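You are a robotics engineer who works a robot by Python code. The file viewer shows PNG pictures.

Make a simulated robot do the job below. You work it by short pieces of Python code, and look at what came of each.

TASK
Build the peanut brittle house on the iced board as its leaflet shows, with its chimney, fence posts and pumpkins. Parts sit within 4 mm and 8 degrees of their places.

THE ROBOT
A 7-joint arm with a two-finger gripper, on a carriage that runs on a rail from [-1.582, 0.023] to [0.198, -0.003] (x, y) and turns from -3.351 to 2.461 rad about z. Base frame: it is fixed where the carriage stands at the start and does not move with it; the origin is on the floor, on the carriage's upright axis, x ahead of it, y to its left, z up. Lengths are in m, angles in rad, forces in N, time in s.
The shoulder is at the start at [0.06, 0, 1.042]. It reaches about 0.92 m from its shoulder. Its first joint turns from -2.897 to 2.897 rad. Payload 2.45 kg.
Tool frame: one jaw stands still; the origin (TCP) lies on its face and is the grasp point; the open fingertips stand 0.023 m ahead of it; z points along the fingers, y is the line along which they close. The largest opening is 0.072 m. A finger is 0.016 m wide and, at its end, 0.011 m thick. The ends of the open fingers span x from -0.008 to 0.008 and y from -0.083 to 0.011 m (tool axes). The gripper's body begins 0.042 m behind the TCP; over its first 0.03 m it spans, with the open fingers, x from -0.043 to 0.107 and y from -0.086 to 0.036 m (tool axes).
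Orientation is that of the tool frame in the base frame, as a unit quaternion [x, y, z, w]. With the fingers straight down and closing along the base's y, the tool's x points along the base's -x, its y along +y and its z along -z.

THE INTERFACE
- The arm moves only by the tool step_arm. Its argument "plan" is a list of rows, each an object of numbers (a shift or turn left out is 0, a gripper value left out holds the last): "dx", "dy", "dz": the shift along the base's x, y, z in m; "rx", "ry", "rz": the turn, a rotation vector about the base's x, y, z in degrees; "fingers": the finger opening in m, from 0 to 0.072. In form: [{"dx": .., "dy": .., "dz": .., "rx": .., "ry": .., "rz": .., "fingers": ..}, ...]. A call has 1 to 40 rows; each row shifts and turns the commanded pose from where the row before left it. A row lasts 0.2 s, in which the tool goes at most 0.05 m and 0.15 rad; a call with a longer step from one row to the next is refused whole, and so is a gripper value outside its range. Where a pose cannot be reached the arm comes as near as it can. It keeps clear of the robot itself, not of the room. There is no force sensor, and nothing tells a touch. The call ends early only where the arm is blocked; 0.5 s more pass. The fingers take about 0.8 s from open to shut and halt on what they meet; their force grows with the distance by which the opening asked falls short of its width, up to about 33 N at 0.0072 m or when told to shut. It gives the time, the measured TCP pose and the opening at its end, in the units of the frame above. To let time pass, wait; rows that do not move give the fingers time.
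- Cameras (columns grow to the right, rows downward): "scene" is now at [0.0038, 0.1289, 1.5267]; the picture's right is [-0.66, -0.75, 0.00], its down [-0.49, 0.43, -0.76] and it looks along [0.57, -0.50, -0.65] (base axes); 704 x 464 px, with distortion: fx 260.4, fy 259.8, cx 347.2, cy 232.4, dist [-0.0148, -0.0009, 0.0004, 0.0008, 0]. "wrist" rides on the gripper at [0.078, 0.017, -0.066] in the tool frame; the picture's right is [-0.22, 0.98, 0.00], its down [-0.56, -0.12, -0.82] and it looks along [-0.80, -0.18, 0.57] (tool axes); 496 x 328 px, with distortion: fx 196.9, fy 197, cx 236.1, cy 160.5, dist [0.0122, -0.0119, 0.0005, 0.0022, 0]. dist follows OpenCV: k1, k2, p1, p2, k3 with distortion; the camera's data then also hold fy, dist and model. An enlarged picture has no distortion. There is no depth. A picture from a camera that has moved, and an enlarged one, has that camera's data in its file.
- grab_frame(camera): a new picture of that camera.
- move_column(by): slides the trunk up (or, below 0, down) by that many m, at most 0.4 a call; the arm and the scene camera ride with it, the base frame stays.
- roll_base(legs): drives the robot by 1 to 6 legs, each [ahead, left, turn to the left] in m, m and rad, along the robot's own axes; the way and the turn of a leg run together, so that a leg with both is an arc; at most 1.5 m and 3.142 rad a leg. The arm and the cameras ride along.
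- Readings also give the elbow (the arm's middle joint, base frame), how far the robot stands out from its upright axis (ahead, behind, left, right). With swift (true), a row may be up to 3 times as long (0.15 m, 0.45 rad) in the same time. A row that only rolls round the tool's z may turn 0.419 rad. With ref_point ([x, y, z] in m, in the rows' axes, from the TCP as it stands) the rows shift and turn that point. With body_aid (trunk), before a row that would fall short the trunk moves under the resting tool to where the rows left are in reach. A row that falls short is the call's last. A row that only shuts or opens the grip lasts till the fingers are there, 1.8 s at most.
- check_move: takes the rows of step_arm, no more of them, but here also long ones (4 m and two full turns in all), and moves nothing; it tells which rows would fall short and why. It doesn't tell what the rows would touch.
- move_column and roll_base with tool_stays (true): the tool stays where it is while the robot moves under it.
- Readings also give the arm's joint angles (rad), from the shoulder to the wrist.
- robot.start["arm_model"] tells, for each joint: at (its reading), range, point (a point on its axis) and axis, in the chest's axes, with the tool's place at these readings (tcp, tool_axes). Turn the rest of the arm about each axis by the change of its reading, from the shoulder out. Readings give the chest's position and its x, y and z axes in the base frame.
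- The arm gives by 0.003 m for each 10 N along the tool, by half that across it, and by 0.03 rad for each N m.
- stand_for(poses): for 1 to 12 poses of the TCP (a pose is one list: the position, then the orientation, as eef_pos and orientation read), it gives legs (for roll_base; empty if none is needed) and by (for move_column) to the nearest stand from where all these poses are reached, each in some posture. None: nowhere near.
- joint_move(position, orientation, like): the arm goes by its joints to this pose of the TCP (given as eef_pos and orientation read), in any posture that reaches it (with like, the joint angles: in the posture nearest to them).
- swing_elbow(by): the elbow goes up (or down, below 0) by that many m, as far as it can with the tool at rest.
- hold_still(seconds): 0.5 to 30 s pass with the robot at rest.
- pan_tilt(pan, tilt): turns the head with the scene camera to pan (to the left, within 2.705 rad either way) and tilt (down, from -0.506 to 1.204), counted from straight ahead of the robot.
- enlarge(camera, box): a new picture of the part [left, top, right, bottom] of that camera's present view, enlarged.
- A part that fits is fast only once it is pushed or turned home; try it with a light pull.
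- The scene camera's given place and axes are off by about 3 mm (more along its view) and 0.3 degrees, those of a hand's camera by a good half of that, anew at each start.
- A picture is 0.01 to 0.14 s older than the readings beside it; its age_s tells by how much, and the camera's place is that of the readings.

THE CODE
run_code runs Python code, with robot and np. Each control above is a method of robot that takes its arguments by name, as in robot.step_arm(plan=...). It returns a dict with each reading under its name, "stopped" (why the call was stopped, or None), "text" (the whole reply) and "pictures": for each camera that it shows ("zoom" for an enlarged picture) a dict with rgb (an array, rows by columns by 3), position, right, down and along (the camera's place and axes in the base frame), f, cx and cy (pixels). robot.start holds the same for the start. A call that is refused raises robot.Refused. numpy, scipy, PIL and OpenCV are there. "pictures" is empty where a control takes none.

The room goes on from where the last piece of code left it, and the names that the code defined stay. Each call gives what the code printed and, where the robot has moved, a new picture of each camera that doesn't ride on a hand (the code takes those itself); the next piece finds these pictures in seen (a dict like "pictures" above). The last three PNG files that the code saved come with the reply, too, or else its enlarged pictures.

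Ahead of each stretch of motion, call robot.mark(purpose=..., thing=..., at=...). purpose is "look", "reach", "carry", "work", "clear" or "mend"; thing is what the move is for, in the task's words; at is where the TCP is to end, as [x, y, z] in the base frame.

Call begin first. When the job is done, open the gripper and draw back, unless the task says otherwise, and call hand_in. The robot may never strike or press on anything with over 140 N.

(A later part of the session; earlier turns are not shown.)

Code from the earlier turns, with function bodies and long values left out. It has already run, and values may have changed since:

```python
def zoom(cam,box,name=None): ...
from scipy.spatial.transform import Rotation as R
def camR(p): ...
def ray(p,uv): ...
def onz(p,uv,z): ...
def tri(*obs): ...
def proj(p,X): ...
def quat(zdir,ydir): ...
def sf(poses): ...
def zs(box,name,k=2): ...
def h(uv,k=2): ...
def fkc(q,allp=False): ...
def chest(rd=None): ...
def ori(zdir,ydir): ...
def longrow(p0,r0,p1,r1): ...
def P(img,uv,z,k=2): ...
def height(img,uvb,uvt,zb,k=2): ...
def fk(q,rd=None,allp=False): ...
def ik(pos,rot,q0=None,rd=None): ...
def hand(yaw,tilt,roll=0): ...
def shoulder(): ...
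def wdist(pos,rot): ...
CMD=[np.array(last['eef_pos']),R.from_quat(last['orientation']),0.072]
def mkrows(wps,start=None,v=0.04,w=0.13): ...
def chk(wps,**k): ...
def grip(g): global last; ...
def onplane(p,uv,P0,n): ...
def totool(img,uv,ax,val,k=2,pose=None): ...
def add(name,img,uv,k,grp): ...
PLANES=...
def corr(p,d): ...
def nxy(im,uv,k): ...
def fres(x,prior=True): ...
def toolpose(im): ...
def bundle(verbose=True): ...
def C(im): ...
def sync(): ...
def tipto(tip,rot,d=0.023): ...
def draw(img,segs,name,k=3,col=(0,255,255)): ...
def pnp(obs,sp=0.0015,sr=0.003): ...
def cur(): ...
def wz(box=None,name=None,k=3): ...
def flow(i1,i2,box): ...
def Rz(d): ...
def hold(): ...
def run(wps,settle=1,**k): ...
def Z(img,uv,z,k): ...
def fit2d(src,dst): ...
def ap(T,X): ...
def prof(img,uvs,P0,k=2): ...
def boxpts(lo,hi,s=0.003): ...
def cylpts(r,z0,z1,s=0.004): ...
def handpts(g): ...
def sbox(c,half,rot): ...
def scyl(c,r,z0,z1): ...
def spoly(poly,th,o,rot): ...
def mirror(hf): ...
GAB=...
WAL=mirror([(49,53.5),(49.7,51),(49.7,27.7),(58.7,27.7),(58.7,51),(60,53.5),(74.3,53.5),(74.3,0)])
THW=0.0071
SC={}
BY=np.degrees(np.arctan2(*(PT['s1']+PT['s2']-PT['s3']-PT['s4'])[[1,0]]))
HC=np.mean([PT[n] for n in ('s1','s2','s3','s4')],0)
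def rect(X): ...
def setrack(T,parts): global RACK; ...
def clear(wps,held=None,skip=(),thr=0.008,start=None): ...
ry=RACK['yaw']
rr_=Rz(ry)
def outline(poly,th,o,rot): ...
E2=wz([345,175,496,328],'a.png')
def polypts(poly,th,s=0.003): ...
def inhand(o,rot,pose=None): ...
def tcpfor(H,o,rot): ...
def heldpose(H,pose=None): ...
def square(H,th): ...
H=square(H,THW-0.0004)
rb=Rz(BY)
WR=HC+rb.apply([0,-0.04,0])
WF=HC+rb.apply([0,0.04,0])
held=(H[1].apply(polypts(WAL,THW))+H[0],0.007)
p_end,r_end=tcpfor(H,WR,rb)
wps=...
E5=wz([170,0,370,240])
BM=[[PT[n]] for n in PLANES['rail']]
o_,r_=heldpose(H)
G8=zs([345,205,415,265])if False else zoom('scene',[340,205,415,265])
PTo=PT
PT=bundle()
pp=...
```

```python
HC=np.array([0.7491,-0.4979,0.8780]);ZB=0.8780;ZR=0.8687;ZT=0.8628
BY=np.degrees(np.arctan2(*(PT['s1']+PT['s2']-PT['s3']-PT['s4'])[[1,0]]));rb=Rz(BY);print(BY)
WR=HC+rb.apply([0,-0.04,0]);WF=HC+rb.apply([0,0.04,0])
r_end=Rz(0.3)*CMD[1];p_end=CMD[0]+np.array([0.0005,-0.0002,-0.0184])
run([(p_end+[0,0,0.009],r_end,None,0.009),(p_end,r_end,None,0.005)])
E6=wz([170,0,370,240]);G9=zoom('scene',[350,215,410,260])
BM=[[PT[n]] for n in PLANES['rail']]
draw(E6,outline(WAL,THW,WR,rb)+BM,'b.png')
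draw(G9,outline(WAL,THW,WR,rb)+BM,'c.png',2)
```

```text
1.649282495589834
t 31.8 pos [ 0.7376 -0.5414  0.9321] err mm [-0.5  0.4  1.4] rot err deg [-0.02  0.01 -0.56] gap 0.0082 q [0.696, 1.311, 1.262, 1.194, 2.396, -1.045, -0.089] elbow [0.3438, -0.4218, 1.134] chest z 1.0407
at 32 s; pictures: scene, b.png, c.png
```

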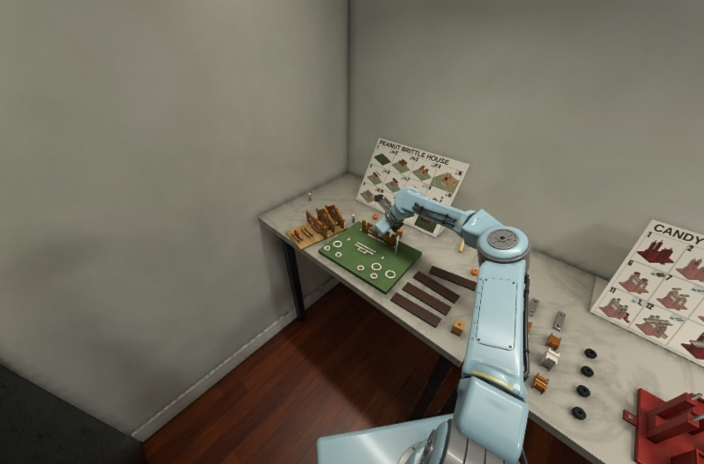

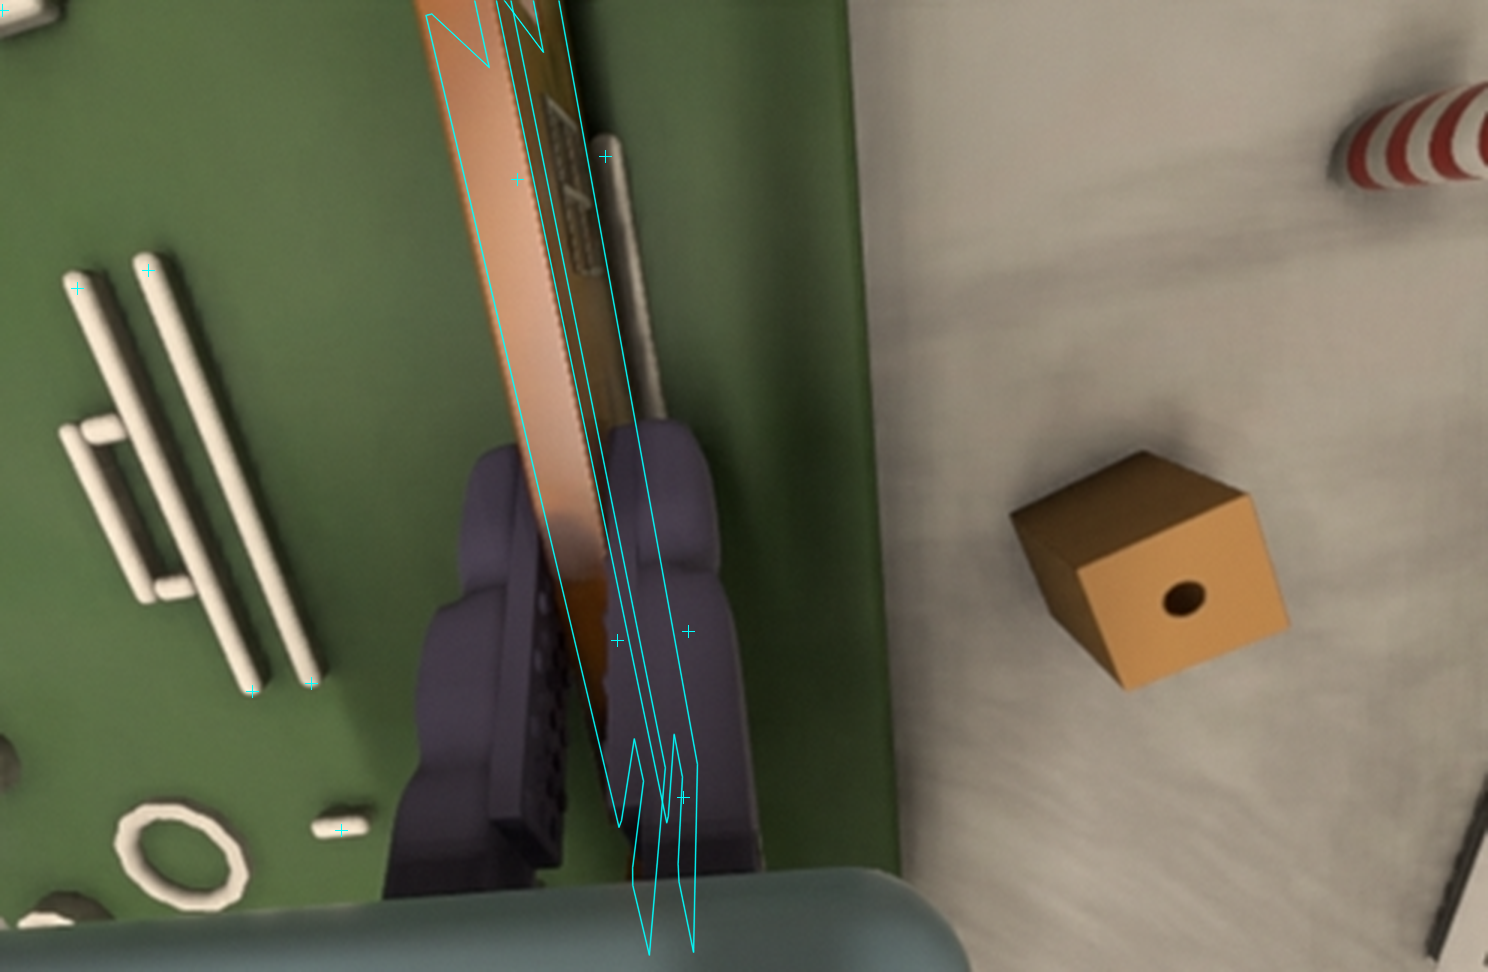

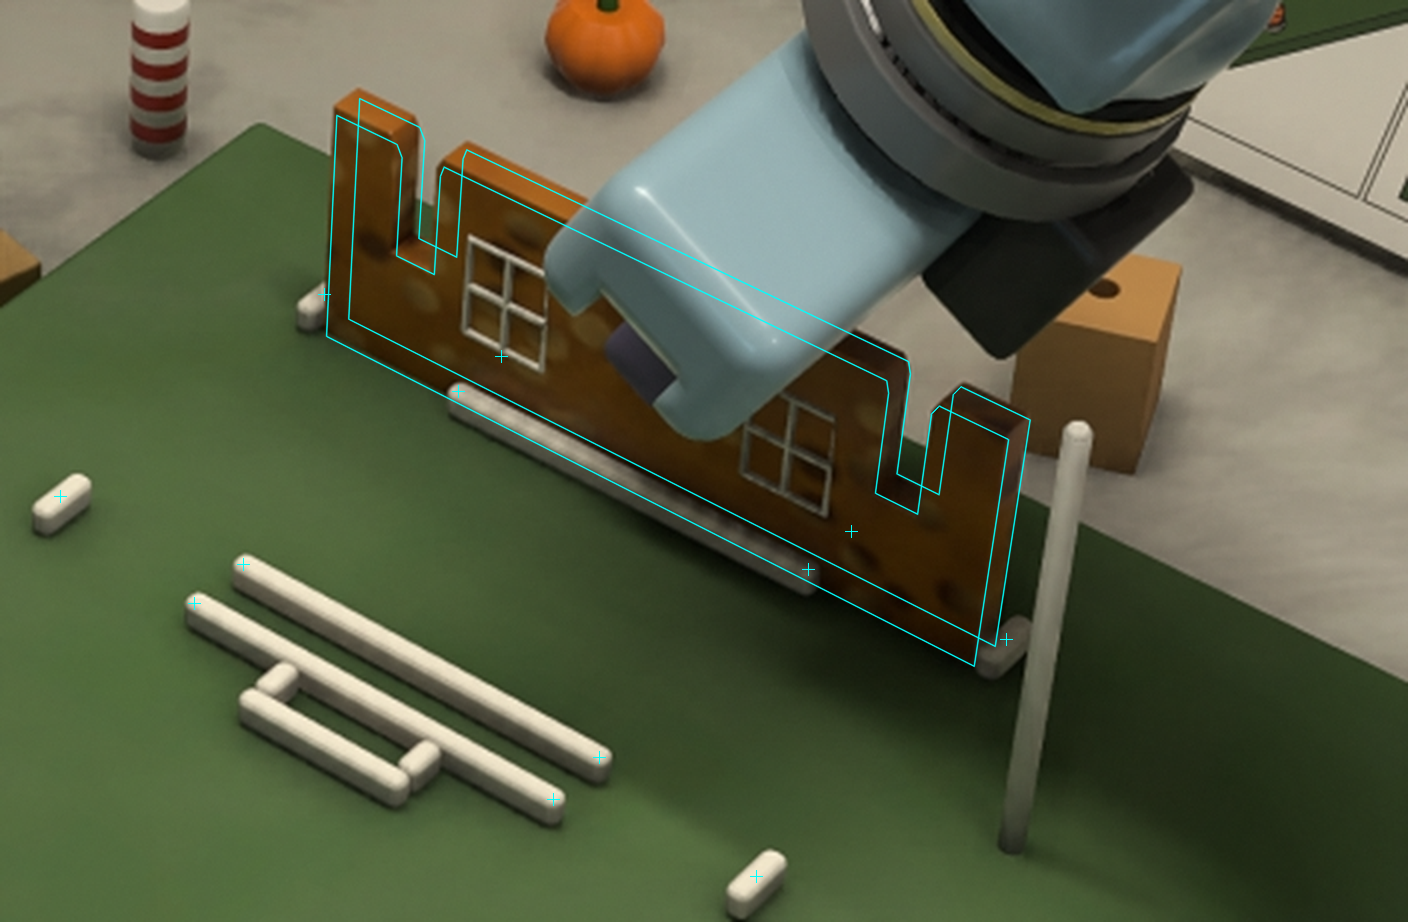

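```python
THW=0.0076
SC['wr']=spoly(WAL,THW,WR+[0,0,0.001],rb)
robot.mark(purpose='clear',thing='first side wall',at=[float(v) for v in CMD[0]+[0,-0.002,0.04]])
grip(0.024)
rw=hand(ry+0.3,58);pw=RACK['w2']+rr_.apply([-0.016,-THW/2-0.0008,0.0525]);print(wdist(pw,rw))
wps=[(CMD[0]+[0,-0.0015,0.004],CMD[1]),(CMD[0]+[-0.004,-0.002,0.04],CMD[1]),(np.array([0.86,-0.44,0.985]),hand(-8,57)),(pw+rr_.apply([-0.008,-0.002,0.032]),rw)]
clear(wps+[(pw,rw)]);chk(wps+[(pw,rw)])
run(wps[:2],settle=0)
robot.mark(purpose='reach',thing='second side wall',at=[float(v) for v in pw])
run(wps[2:])
E1=wz([150,20,370,240])
draw(E1,outline(WAL,THW,RACK['w2'],rr_),'b.png')
G9=zoom('scene',[350,215,410,260]);draw(G9,outline(WAL,THW,WR,rb)+BM,'c.png',2)
```

```text
gap 0.0239 err mm [-0.2 -0.6 -0.3] rot err deg [-0.05 -0.01 -0.21] None
0.7255122649379208
clearance [(('fix', 'w2'), (0.001, '59/59')), (('fix', 'wr'), (0.0011, '1/59'))]
11 rows; max wrist dist 0.7255 every row is in reach
t 33.5 pos [ 0.7339 -0.5452  0.9706] err mm [-0.2 -1.5  0. ] rot err deg [ 0.04  0.02 -0.28] gap 0.0239 q [0.7, 1.264, 1.292, 1.162, 2.468, -1.124, -0.094] elbow [0.3459, -0.4197, 1.1548] chest z 1.0406
t 35.5 pos [ 0.9479 -0.4294  0.955 ] err mm [-2.4 -1.5  1.2] rot err deg [ 0.22  0.22 -0.48] gap 0.0239 q [0.084, 1.356, 1.122, 0.592, 2.396, -1.122, 0.253] elbow [0.5474, -0.2988, 1.1113] chest z 1.0412
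at 36 s; pictures: scene, b.png, c.png
```

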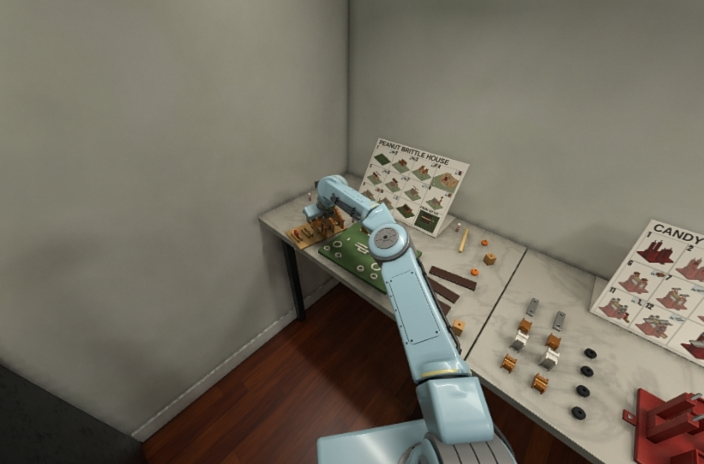

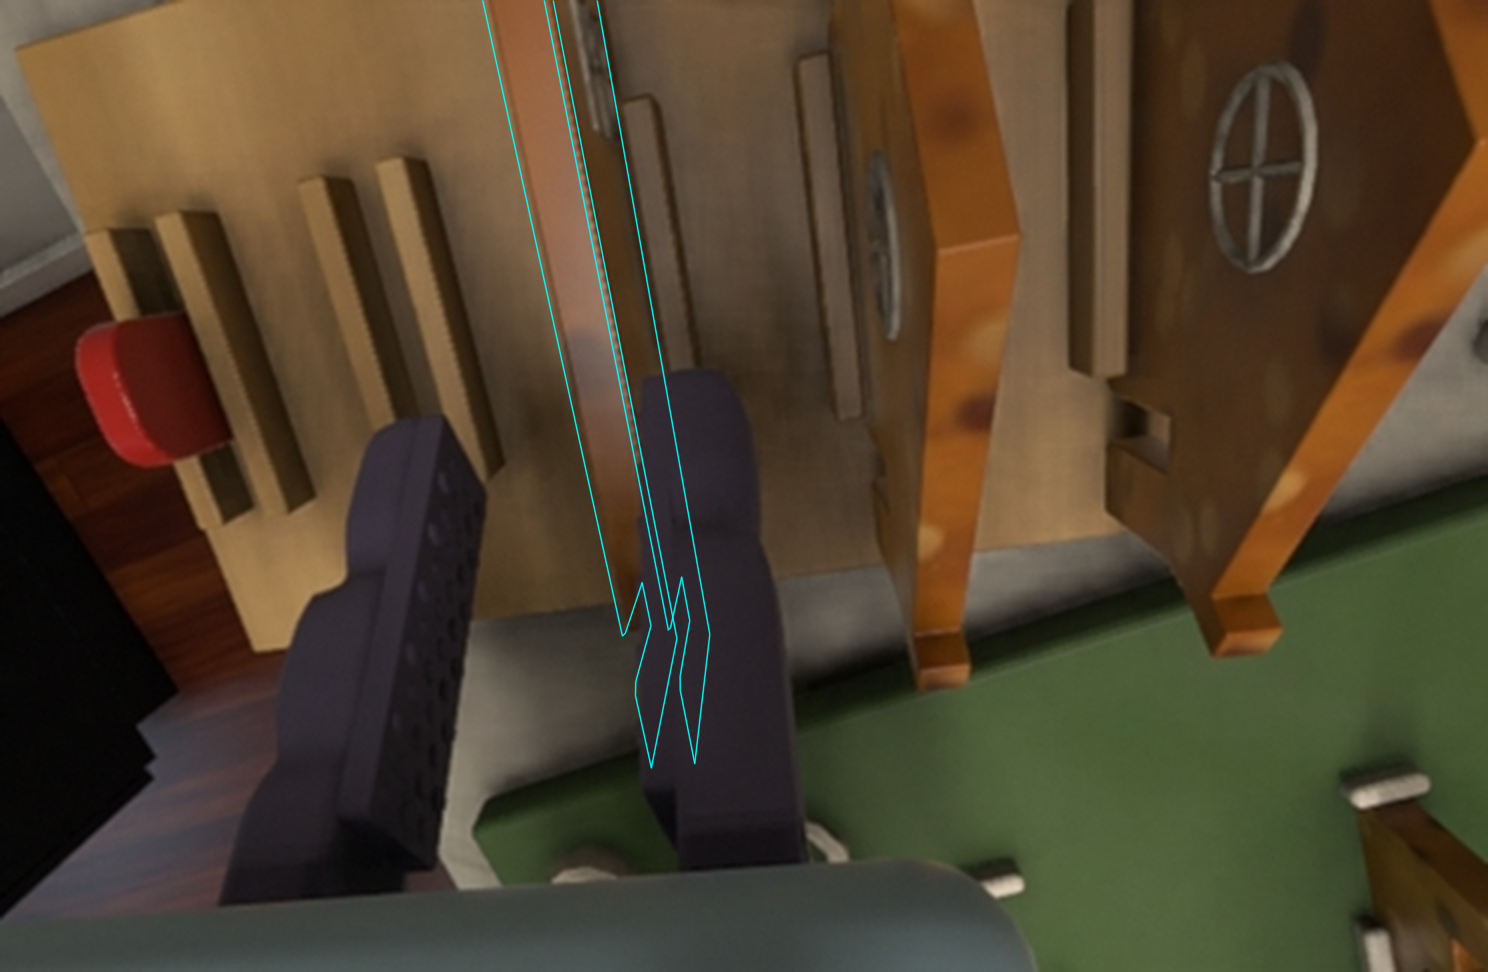

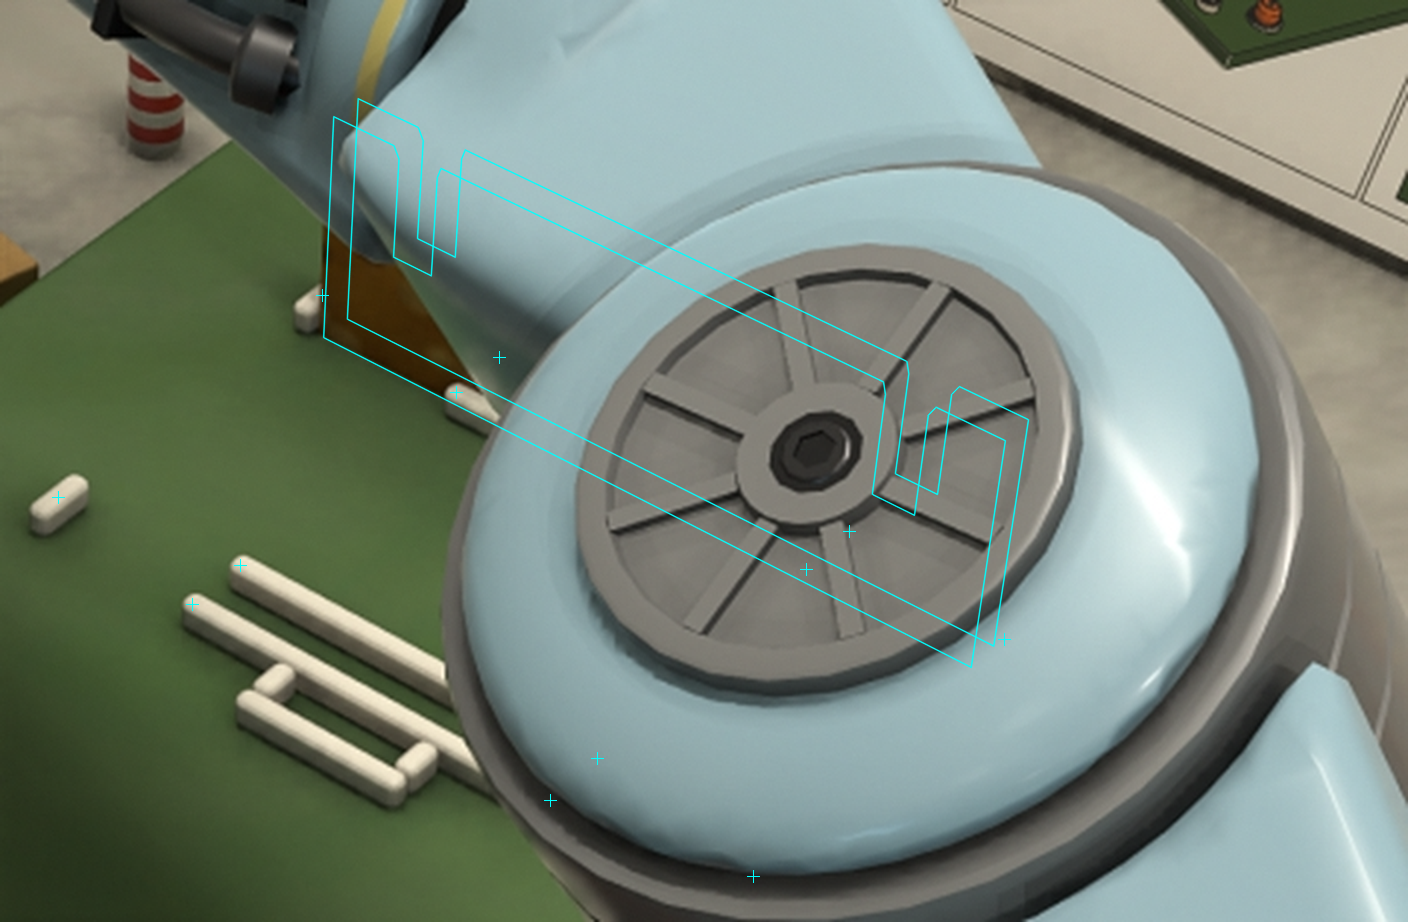

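```python
run([(pw,rw,None,0.015)])
grip(0.002)
H=square(inhand(RACK['w2'],rr_),0.0078);print(H[0])
del SC['w2']
held=(H[1].apply(polypts(WAL,THW))+H[0],0.008)
p_end,r_end=tcpfor(H,WF+[0,0,0.0005],Rz(0.3)*rb)
wps=[(CMD[0]+np.array([0,0,0.02]),CMD[1],None,0.012),(CMD[0]+np.array([-0.03,0.008,0.045]),CMD[1]),tcpfor(H,(0.80,-0.425,0.92),Rz(-2)),tcpfor(H,WF+[0.006,0.004,0.035],rb),(p_end+[0,0,0.018],r_end,None,0.015)]
clear(wps+[(p_end,r_end)],held);chk(wps+[(p_end,r_end)])
E1=wz([150,20,370,240]);draw(E1,outline(WAL,THW,*heldpose(H)),'b.png')
```

```text
t 36.5 pos [ 0.9578 -0.4279  0.9222] err mm [-0.7 -0.3  0.4] rot err deg [ 0.15  0.21 -0.48] gap 0.0239 q [0.044, 1.421, 1.122, 0.511, 2.382, -1.1, 0.209] elbow [0.5656, -0.2876, 1.0844] chest z 1.0412
gap 0.008 err mm [-0.8 -0.3  0.4] rot err deg [ 0.17  0.25 -0.47] None
[-0.0136 -0.0039  0.0538]
clearance [(('held', 'rail_w2'), (-0.0048, '1/53')), (('held', 'rails_f'), (-0.0008, '52/53')), (('held', 'board'), (-0.0002, '53/53')), (('held', 'rack'), (0.0044, '1/53'))]
12 rows; max wrist dist 0.7272 every row is in reach
at 37 s; pictures: scene, b.png
```

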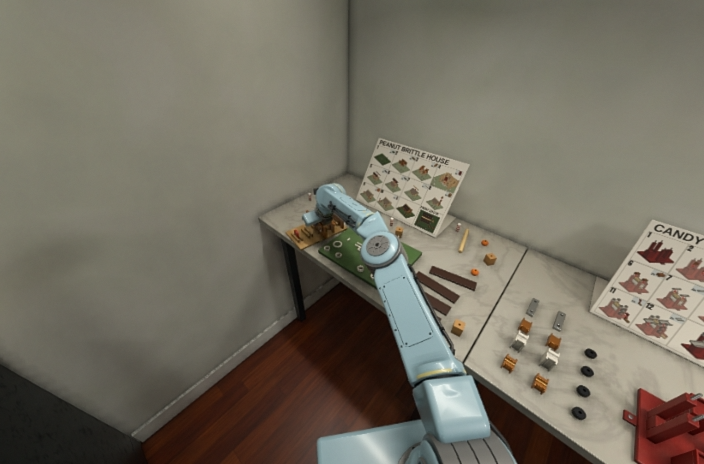

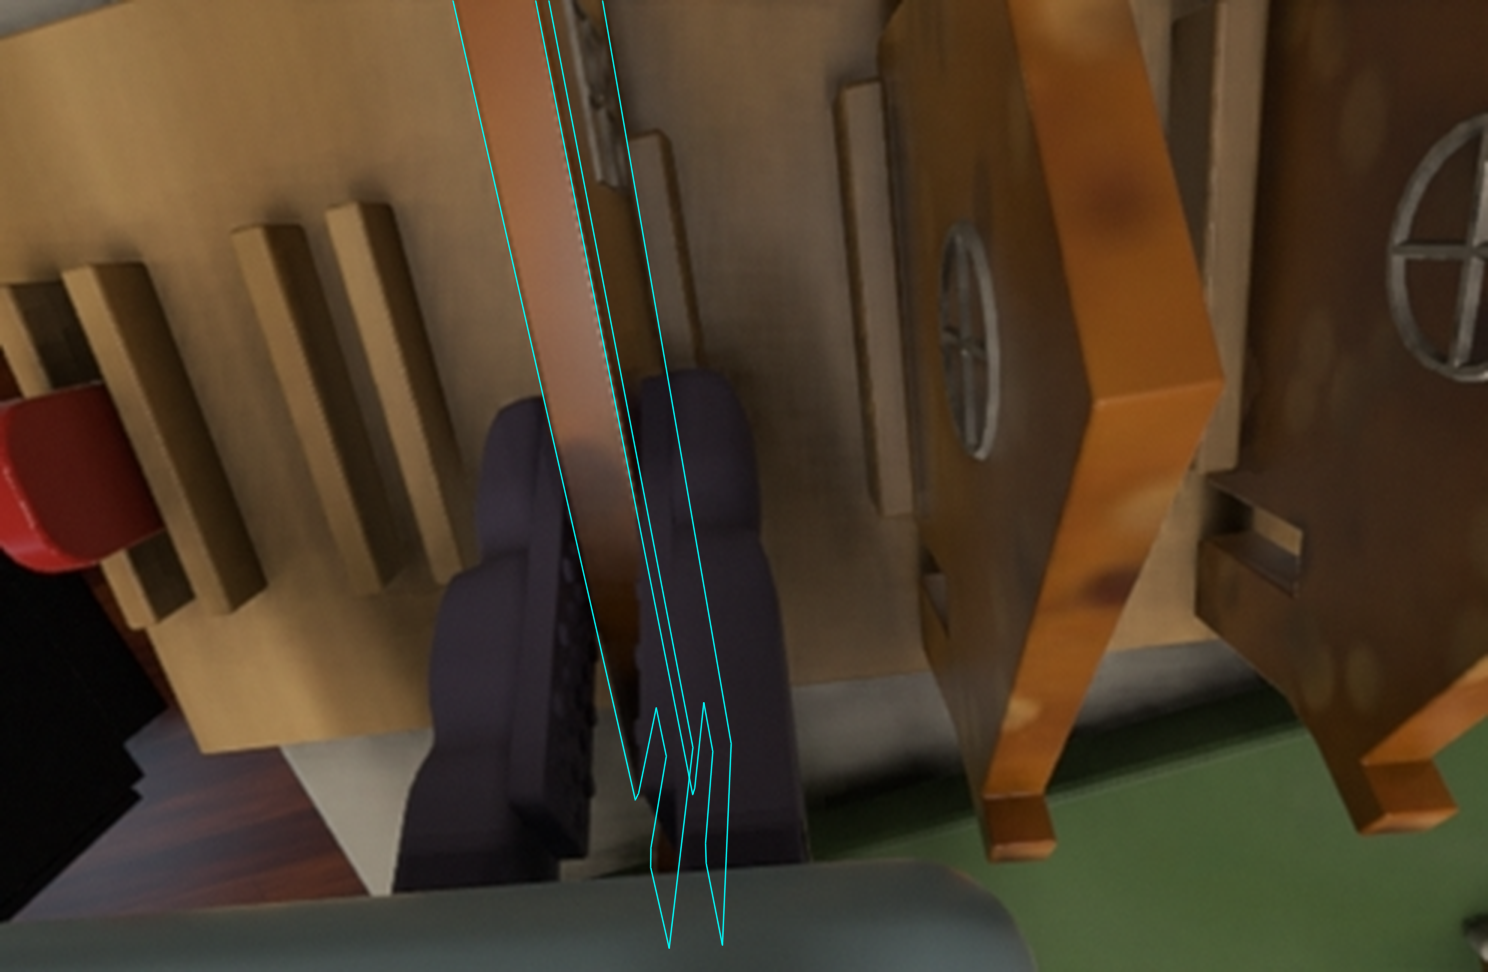

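```python
robot.mark(purpose='carry',thing='second side wall',at=[float(v) for v in p_end])
run(wps)
E5=wz([170,0,430,260])
o_,r_=heldpose(H)
draw(E5,outline(WAL,THW,o_,r_)+BM,'b.png')
G8=zoom('scene',[340,215,405,265])
draw(G8,outline(WAL,THW,o_,r_)+BM+outline(WAL,THW,WR,rb),'c.png',2)
print(o_-WF,(r_*rb.inv()).as_rotvec(degrees=True))
```

```text
t 40.0 pos [ 0.7298 -0.462   0.9483] err mm [-1.5  0.4 -1.1] rot err deg [ 0.   -0.13 -0.63] gap 0.008 q [0.756, 1.178, 1.227, 1.534, 2.272, -0.833, 0.113] elbow [0.3207, -0.4137, 1.1819] chest z 1.0412
[-0.0014  0.0002  0.0174] [ 0.0045 -0.1294 -0.33  ]
at 40 s; pictures: scene, b.png, c.png
```

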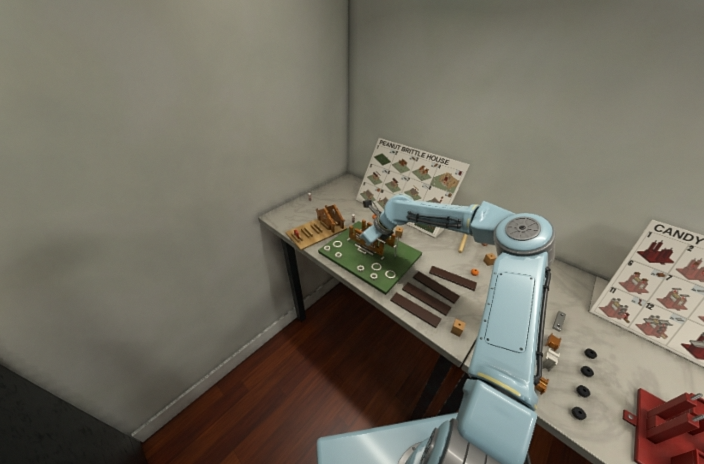

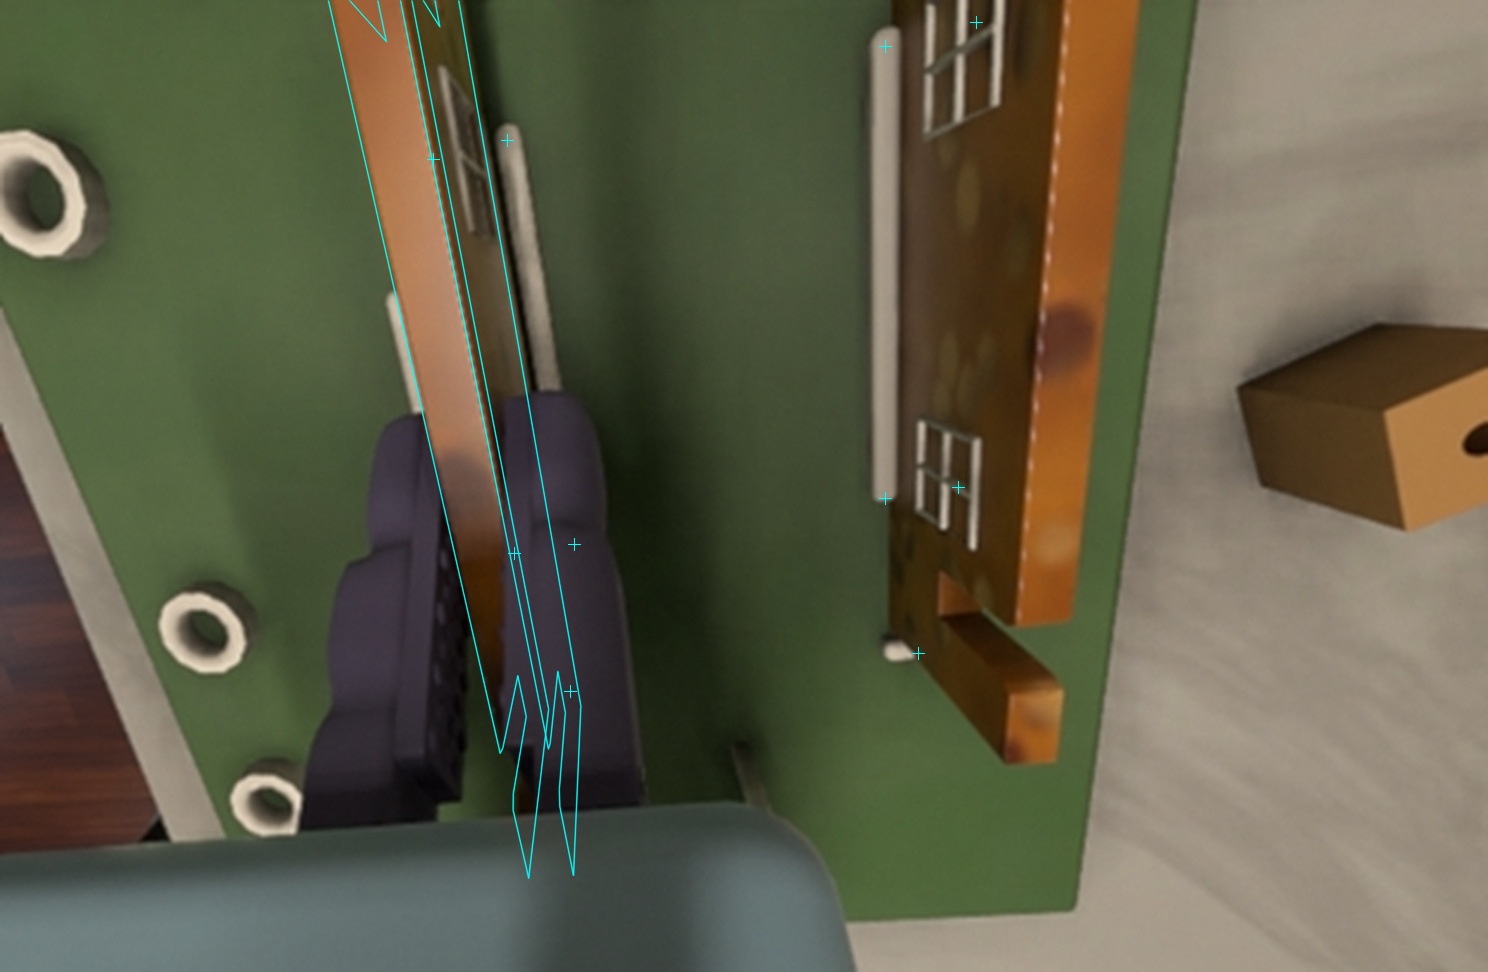

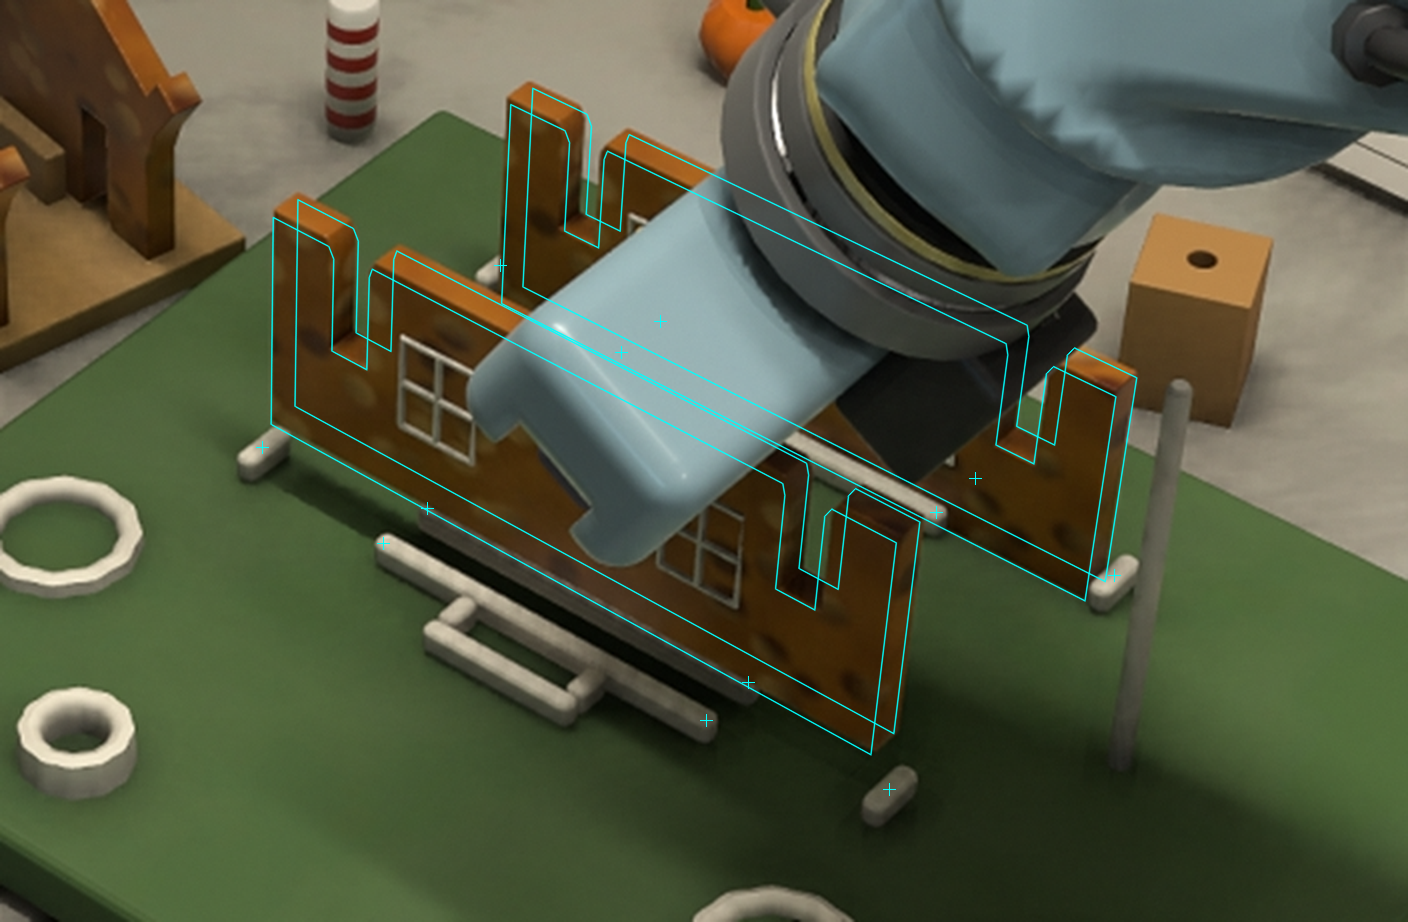

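```python
r_end=Rz(0.3)*CMD[1];p_end=CMD[0]+np.array([0.0016,0.0001,-0.0172])
run([(p_end+[0,0,0.009],r_end,None,0.009),(p_end,r_end,None,0.005)])
G8=zoom('scene',[340,215,405,265])
draw(G8,outline(WAL,THW,WF,rb)+BM+outline(WAL,THW,WR,rb),'c.png',2)
o_,r_=heldpose(H);print(o_-WF,(r_*rb.inv()).as_rotvec(degrees=True))
```

```text
t 41.0 pos [ 0.7313 -0.4619  0.9319] err mm [-1.7  0.4 -0.3] rot err deg [ 0.01 -0.05 -0.43] gap 0.008 q [0.745, 1.204, 1.21, 1.529, 2.248, -0.813, 0.103] elbow [0.3259, -0.4143, 1.1754] chest z 1.0411
[-0.      0.0004  0.0011] [ 0.0108 -0.0531  0.1655]
at 41 s; pictures: scene, c.png
```

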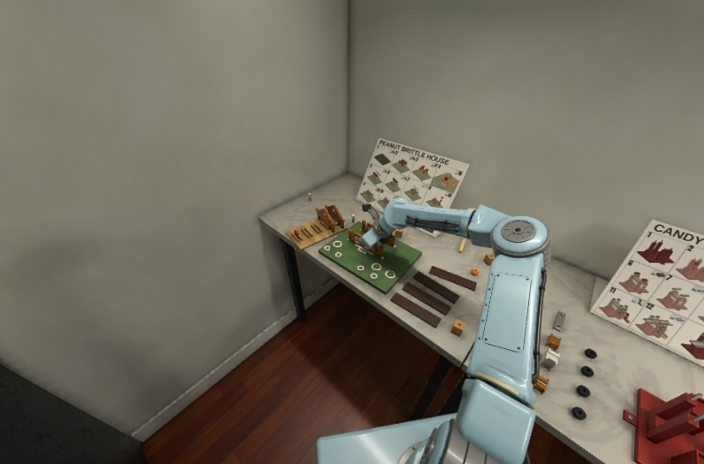

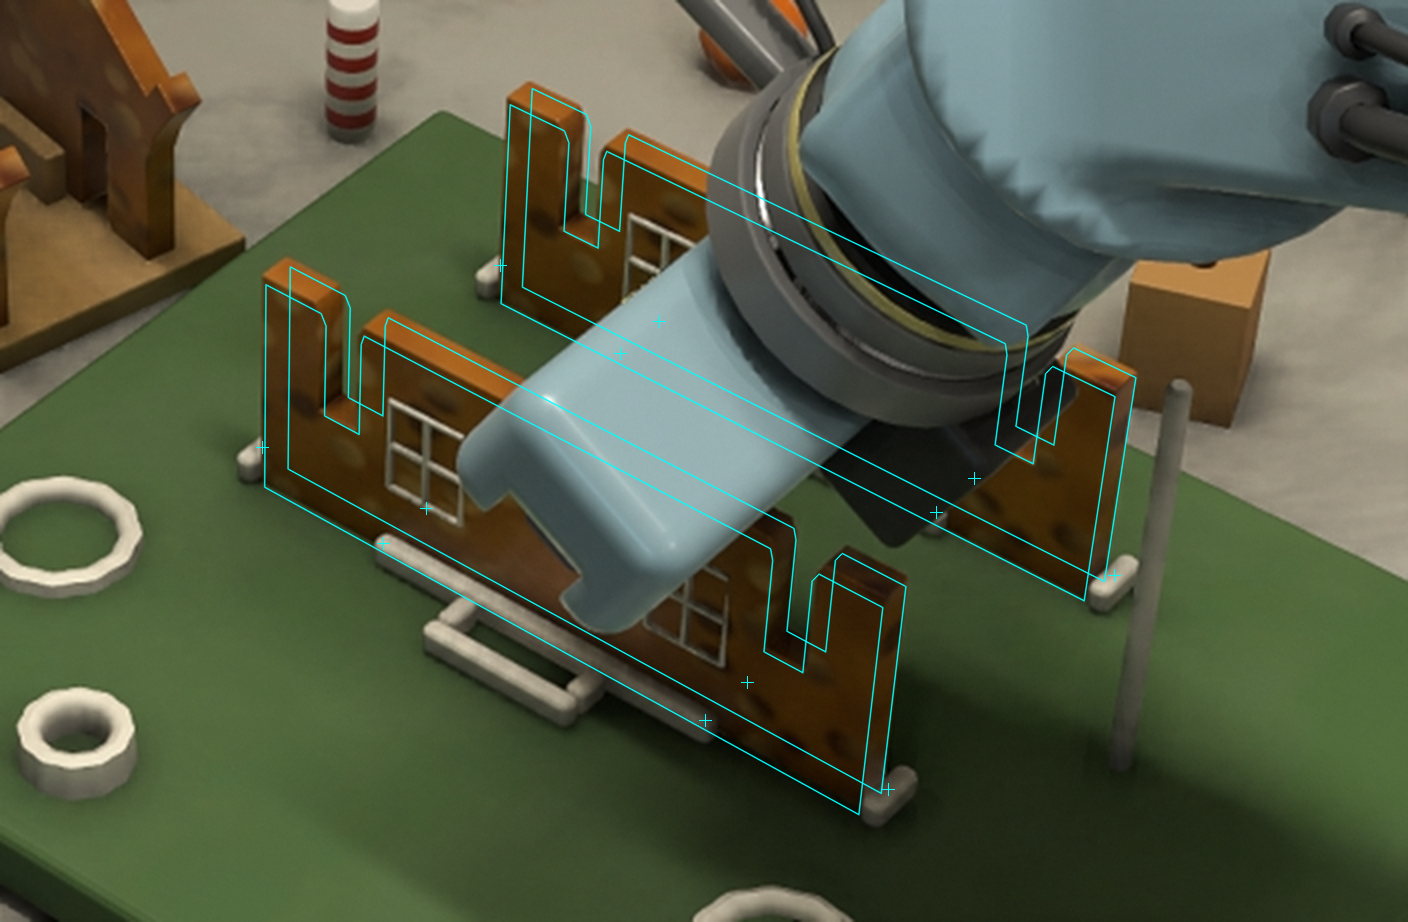

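```python
WAL=mirror([(49,54.5),(49.7,52),(49.7,27.7),(58.7,27.7),(58.7,52),(60,54.5),(74.6,54.5),(74.6,0)])
WF=WF+rb.apply([0.0003,0,0.0005]);WR=WR+rb.apply([0.0003,0,0.0005])
SC['wf']=spoly(WAL,THW,WF,rb);SC['wr']=spoly(WAL,THW,WR,rb)
robot.mark(purpose='clear',thing='second side wall',at=[float(v) for v in CMD[0]+[0,-0.002,0.04]])
grip(0.024)
rw=hand(ry+0.4,47);pw=RACK['g1']+rr_.apply([-0.014,-THW/2-0.001,0.081]);print(wdist(pw,rw))
wps=[(CMD[0]+[0,-0.0015,0.004],CMD[1]),(CMD[0]+[0.002,-0.002,0.042],CMD[1]),(np.array([0.86,-0.46,0.995]),hand(-7,51)),(pw+rr_.apply([-0.014,-0.002,0.03]),rw)]
clear(wps+[(pw,rw)]);chk(wps+[(pw,rw)])
GN=(WF+WR)/2+rb.apply([-0.0542,0,0]);GF=(WF+WR)/2+rb.apply([0.0542,0,0]);rgb_=Rz(BY-90)
Hh=inhand(RACK['g1'],rr_,(pw,rw))
chk(wps+[(pw,rw),(pw+[0,0,0.03],rw),tcpfor(Hh,(0.88,-0.44,0.95),Rz(-30)),tcpfor(Hh,(0.76,-0.47,0.955),Rz(-75)),tcpfor(Hh,GN+[0,0,0.062],rgb_),tcpfor(Hh,GN,rgb_)])
run(wps[:2],settle=0)
robot.mark(purpose='reach',thing='first gable',at=[float(v) for v in pw])
run(wps[2:])
E1=wz([150,20,370,240])
draw(E1,outline(GAB,THW,RACK['g1'],rr_),'b.png')
```

```text
gap 0.0242 err mm [-0.1  1.5  0.1] rot err deg [ 0.03 -0.   -0.32] None
0.7185117701782483
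clearance [(('fix', 'g1'), (0.0011, '50/50')), (('fix', 'wf'), (0.0014, '1/50'))]
9 rows; max wrist dist 0.7185 every row is in reach
24 rows; max wrist dist 0.7209 every row is in reach
t 42.5 pos [ 0.7368 -0.4651  0.9724] err mm [ 1.9 -0.8 -1.8] rot err deg [ 0.03  0.   -0.4 ] gap 0.0242 q [0.742, 1.159, 1.253, 1.484, 2.34, -0.895, 0.086] elbow [0.3265, -0.4138, 1.1924] chest z 1.0411
t 44.3 pos [ 0.9397 -0.4723  0.9795] err mm [ 2.5 -1.1 -0.8] rot err deg [-0.06  0.13 -0.19] gap 0.0242 q [0.213, 1.344, 1.19, 0.709, 2.292, -0.885, 0.154] elbow [0.5125, -0.3354, 1.119] chest z 1.0409
at 44 s; pictures: scene, b.png
```

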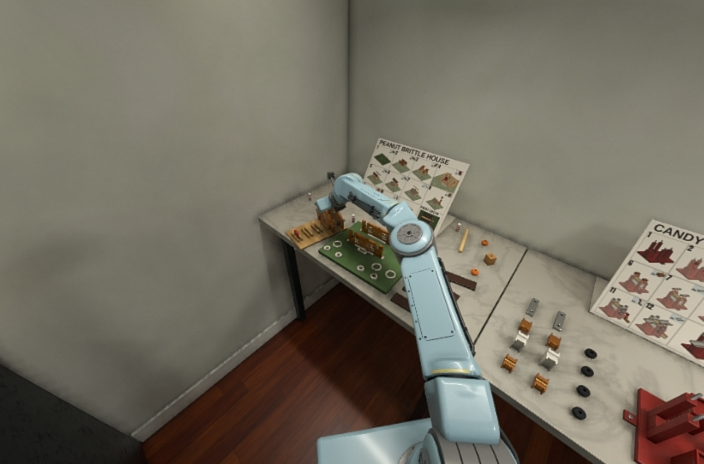

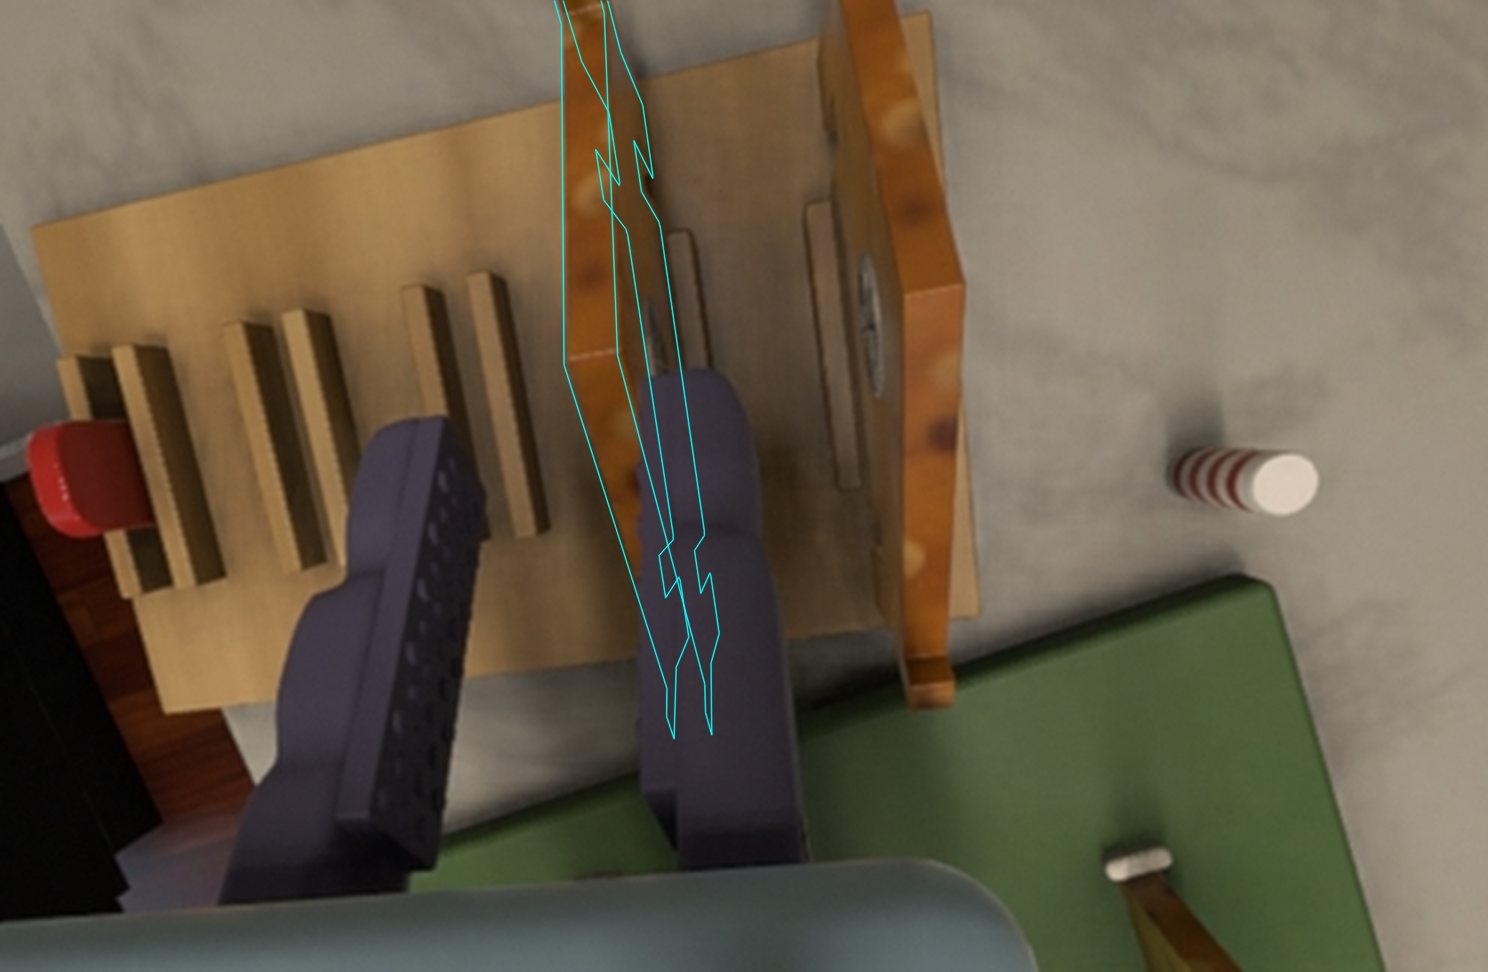

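```python
def fix(k=0.7,rot=0.0):
    p,r=cur();CMD[0]=CMD[0]+k*(p-CMD[0]);CMD[1]=R.from_rotvec(rot*(r*CMD[1].inv()).as_rotvec())*CMD[1]
fix(0.6,0.7)
rw=hand(ry,47)
run([(pw,rw,None,0.015)])
grip(0.002)
H=square(inhand(RACK['g1'],rr_),0.0078);print(H[0])
del SC['g1']
held=(H[1].apply(polypts(GAB,THW))+H[0],0.008)
p_end,r_end=tcpfor(H,GN,rgb_)
wps=[(CMD[0]+np.array([0,0,0.02]),CMD[1],None,0.012),tcpfor(H,(0.94,-0.455,0.925),Rz(-16)),tcpfor(H,(0.88,-0.45,0.952),Rz(-32)),tcpfor(H,(0.76,-0.48,0.955),Rz(-75)),tcpfor(H,GN+[0.004,0,0.07],rgb_),(p_end+[0,0,0.0605],r_end,None,0.015)]
clear(wps+[(p_end,r_end)],held);chk(wps+[(p_end,r_end)])
E1=wz([150,20,370,240]);draw(E1,outline(GAB,THW,*heldpose(H)),'b.png')
```

```text
t 45.5 pos [ 0.952  -0.4732  0.951 ] err mm [ 0.6 -1.1  0.7] rot err deg [-0.06  0.06 -0.3 ] gap 0.0242 q [0.169, 1.401, 1.187, 0.632, 2.279, -0.864, 0.122] elbow [0.5287, -0.3227, 1.0951] chest z 1.0409
gap 0.0079 err mm [ 0.6 -1.   0.9] rot err deg [-0.07  0.02 -0.33] None
[-0.0462 -0.0039  0.0689]
clearance [(('held', 'rail_g1'), (-0.0041, '1/67')), (('held', 'board'), (-0.0002, '67/67')), (('held', 'wr'), (0.0, '67/67')), (('held', 'wf'), (0.0, '67/67')), (('held', 'rack'), (0.0041, '1/67')), (('held', 'rails_r'), (0.0079, '66/67'))]
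18 rows; max wrist dist 0.7197 every row is in reach
at 46 s; pictures: scene, b.png
```

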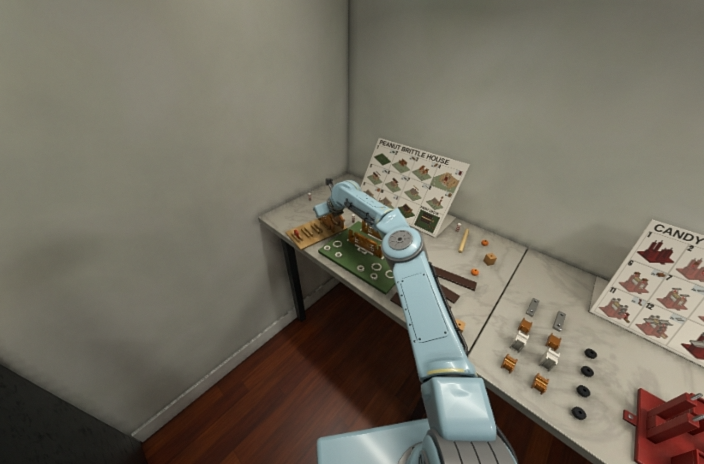

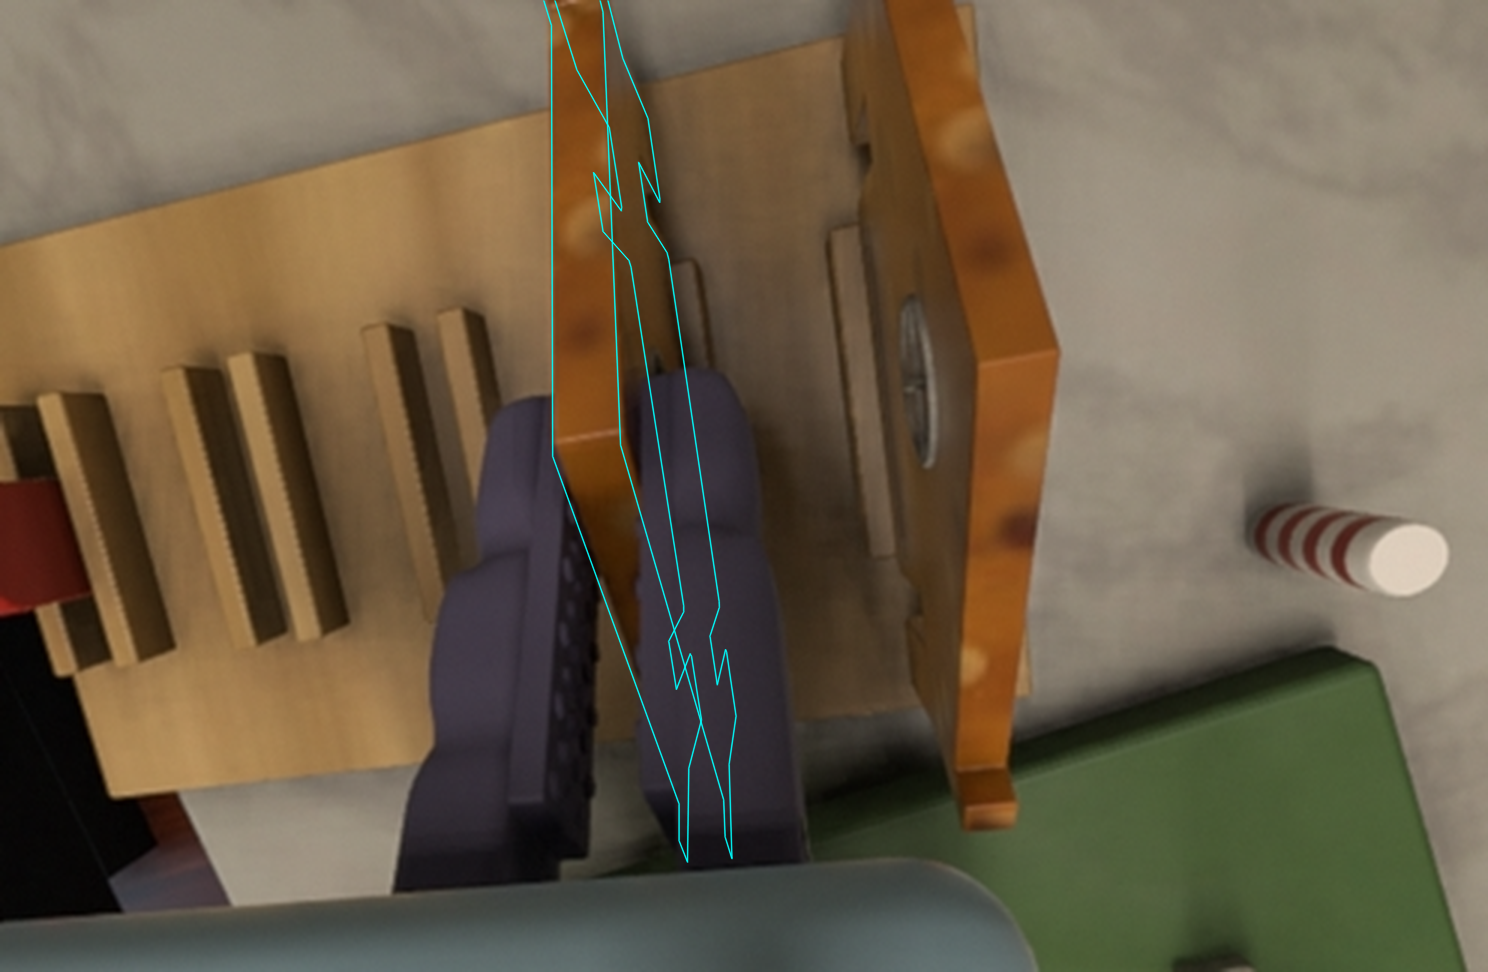

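```python
H[0]=H[0]+H[1].apply([0.0014,0,0])
p_end,r_end=tcpfor(H,GN,rgb_)
wps[-1]=(p_end+[0,0,0.0605],r_end,None,0.015)
robot.mark(purpose='carry',thing='first gable',at=[float(v) for v in p_end])
run(wps)
o_,r_=heldpose(H);print(o_-GN,(r_*rgb_.inv()).as_rotvec(degrees=True))
WL=outline(WAL,THW,WF,rb)+outline(WAL,THW,WR,rb)
E5=wz([150,10,400,270]);draw(E5,outline(GAB,THW,o_,r_)+WL,'b.png')
G8=zoom('scene',[345,205,420,270]);draw(G8,outline(GAB,THW,o_,r_)+WL,'c.png',2)
```

```text
t 50.0 pos [ 0.6883 -0.4846  1.0209] err mm [-2.6  0.4  0. ] rot err deg [-0.35 -0.18 -0.23] gap 0.0079 q [0.157, 0.684, 0.349, 1.632, 2.087, -0.962, 2.124] elbow [0.4392, -0.2454, 1.3298] chest z 1.0413
[-0.0024 -0.0001  0.0606] [-0.3491 -0.1782 -0.2288]
at 50 s; pictures: scene, b.png, c.png
```

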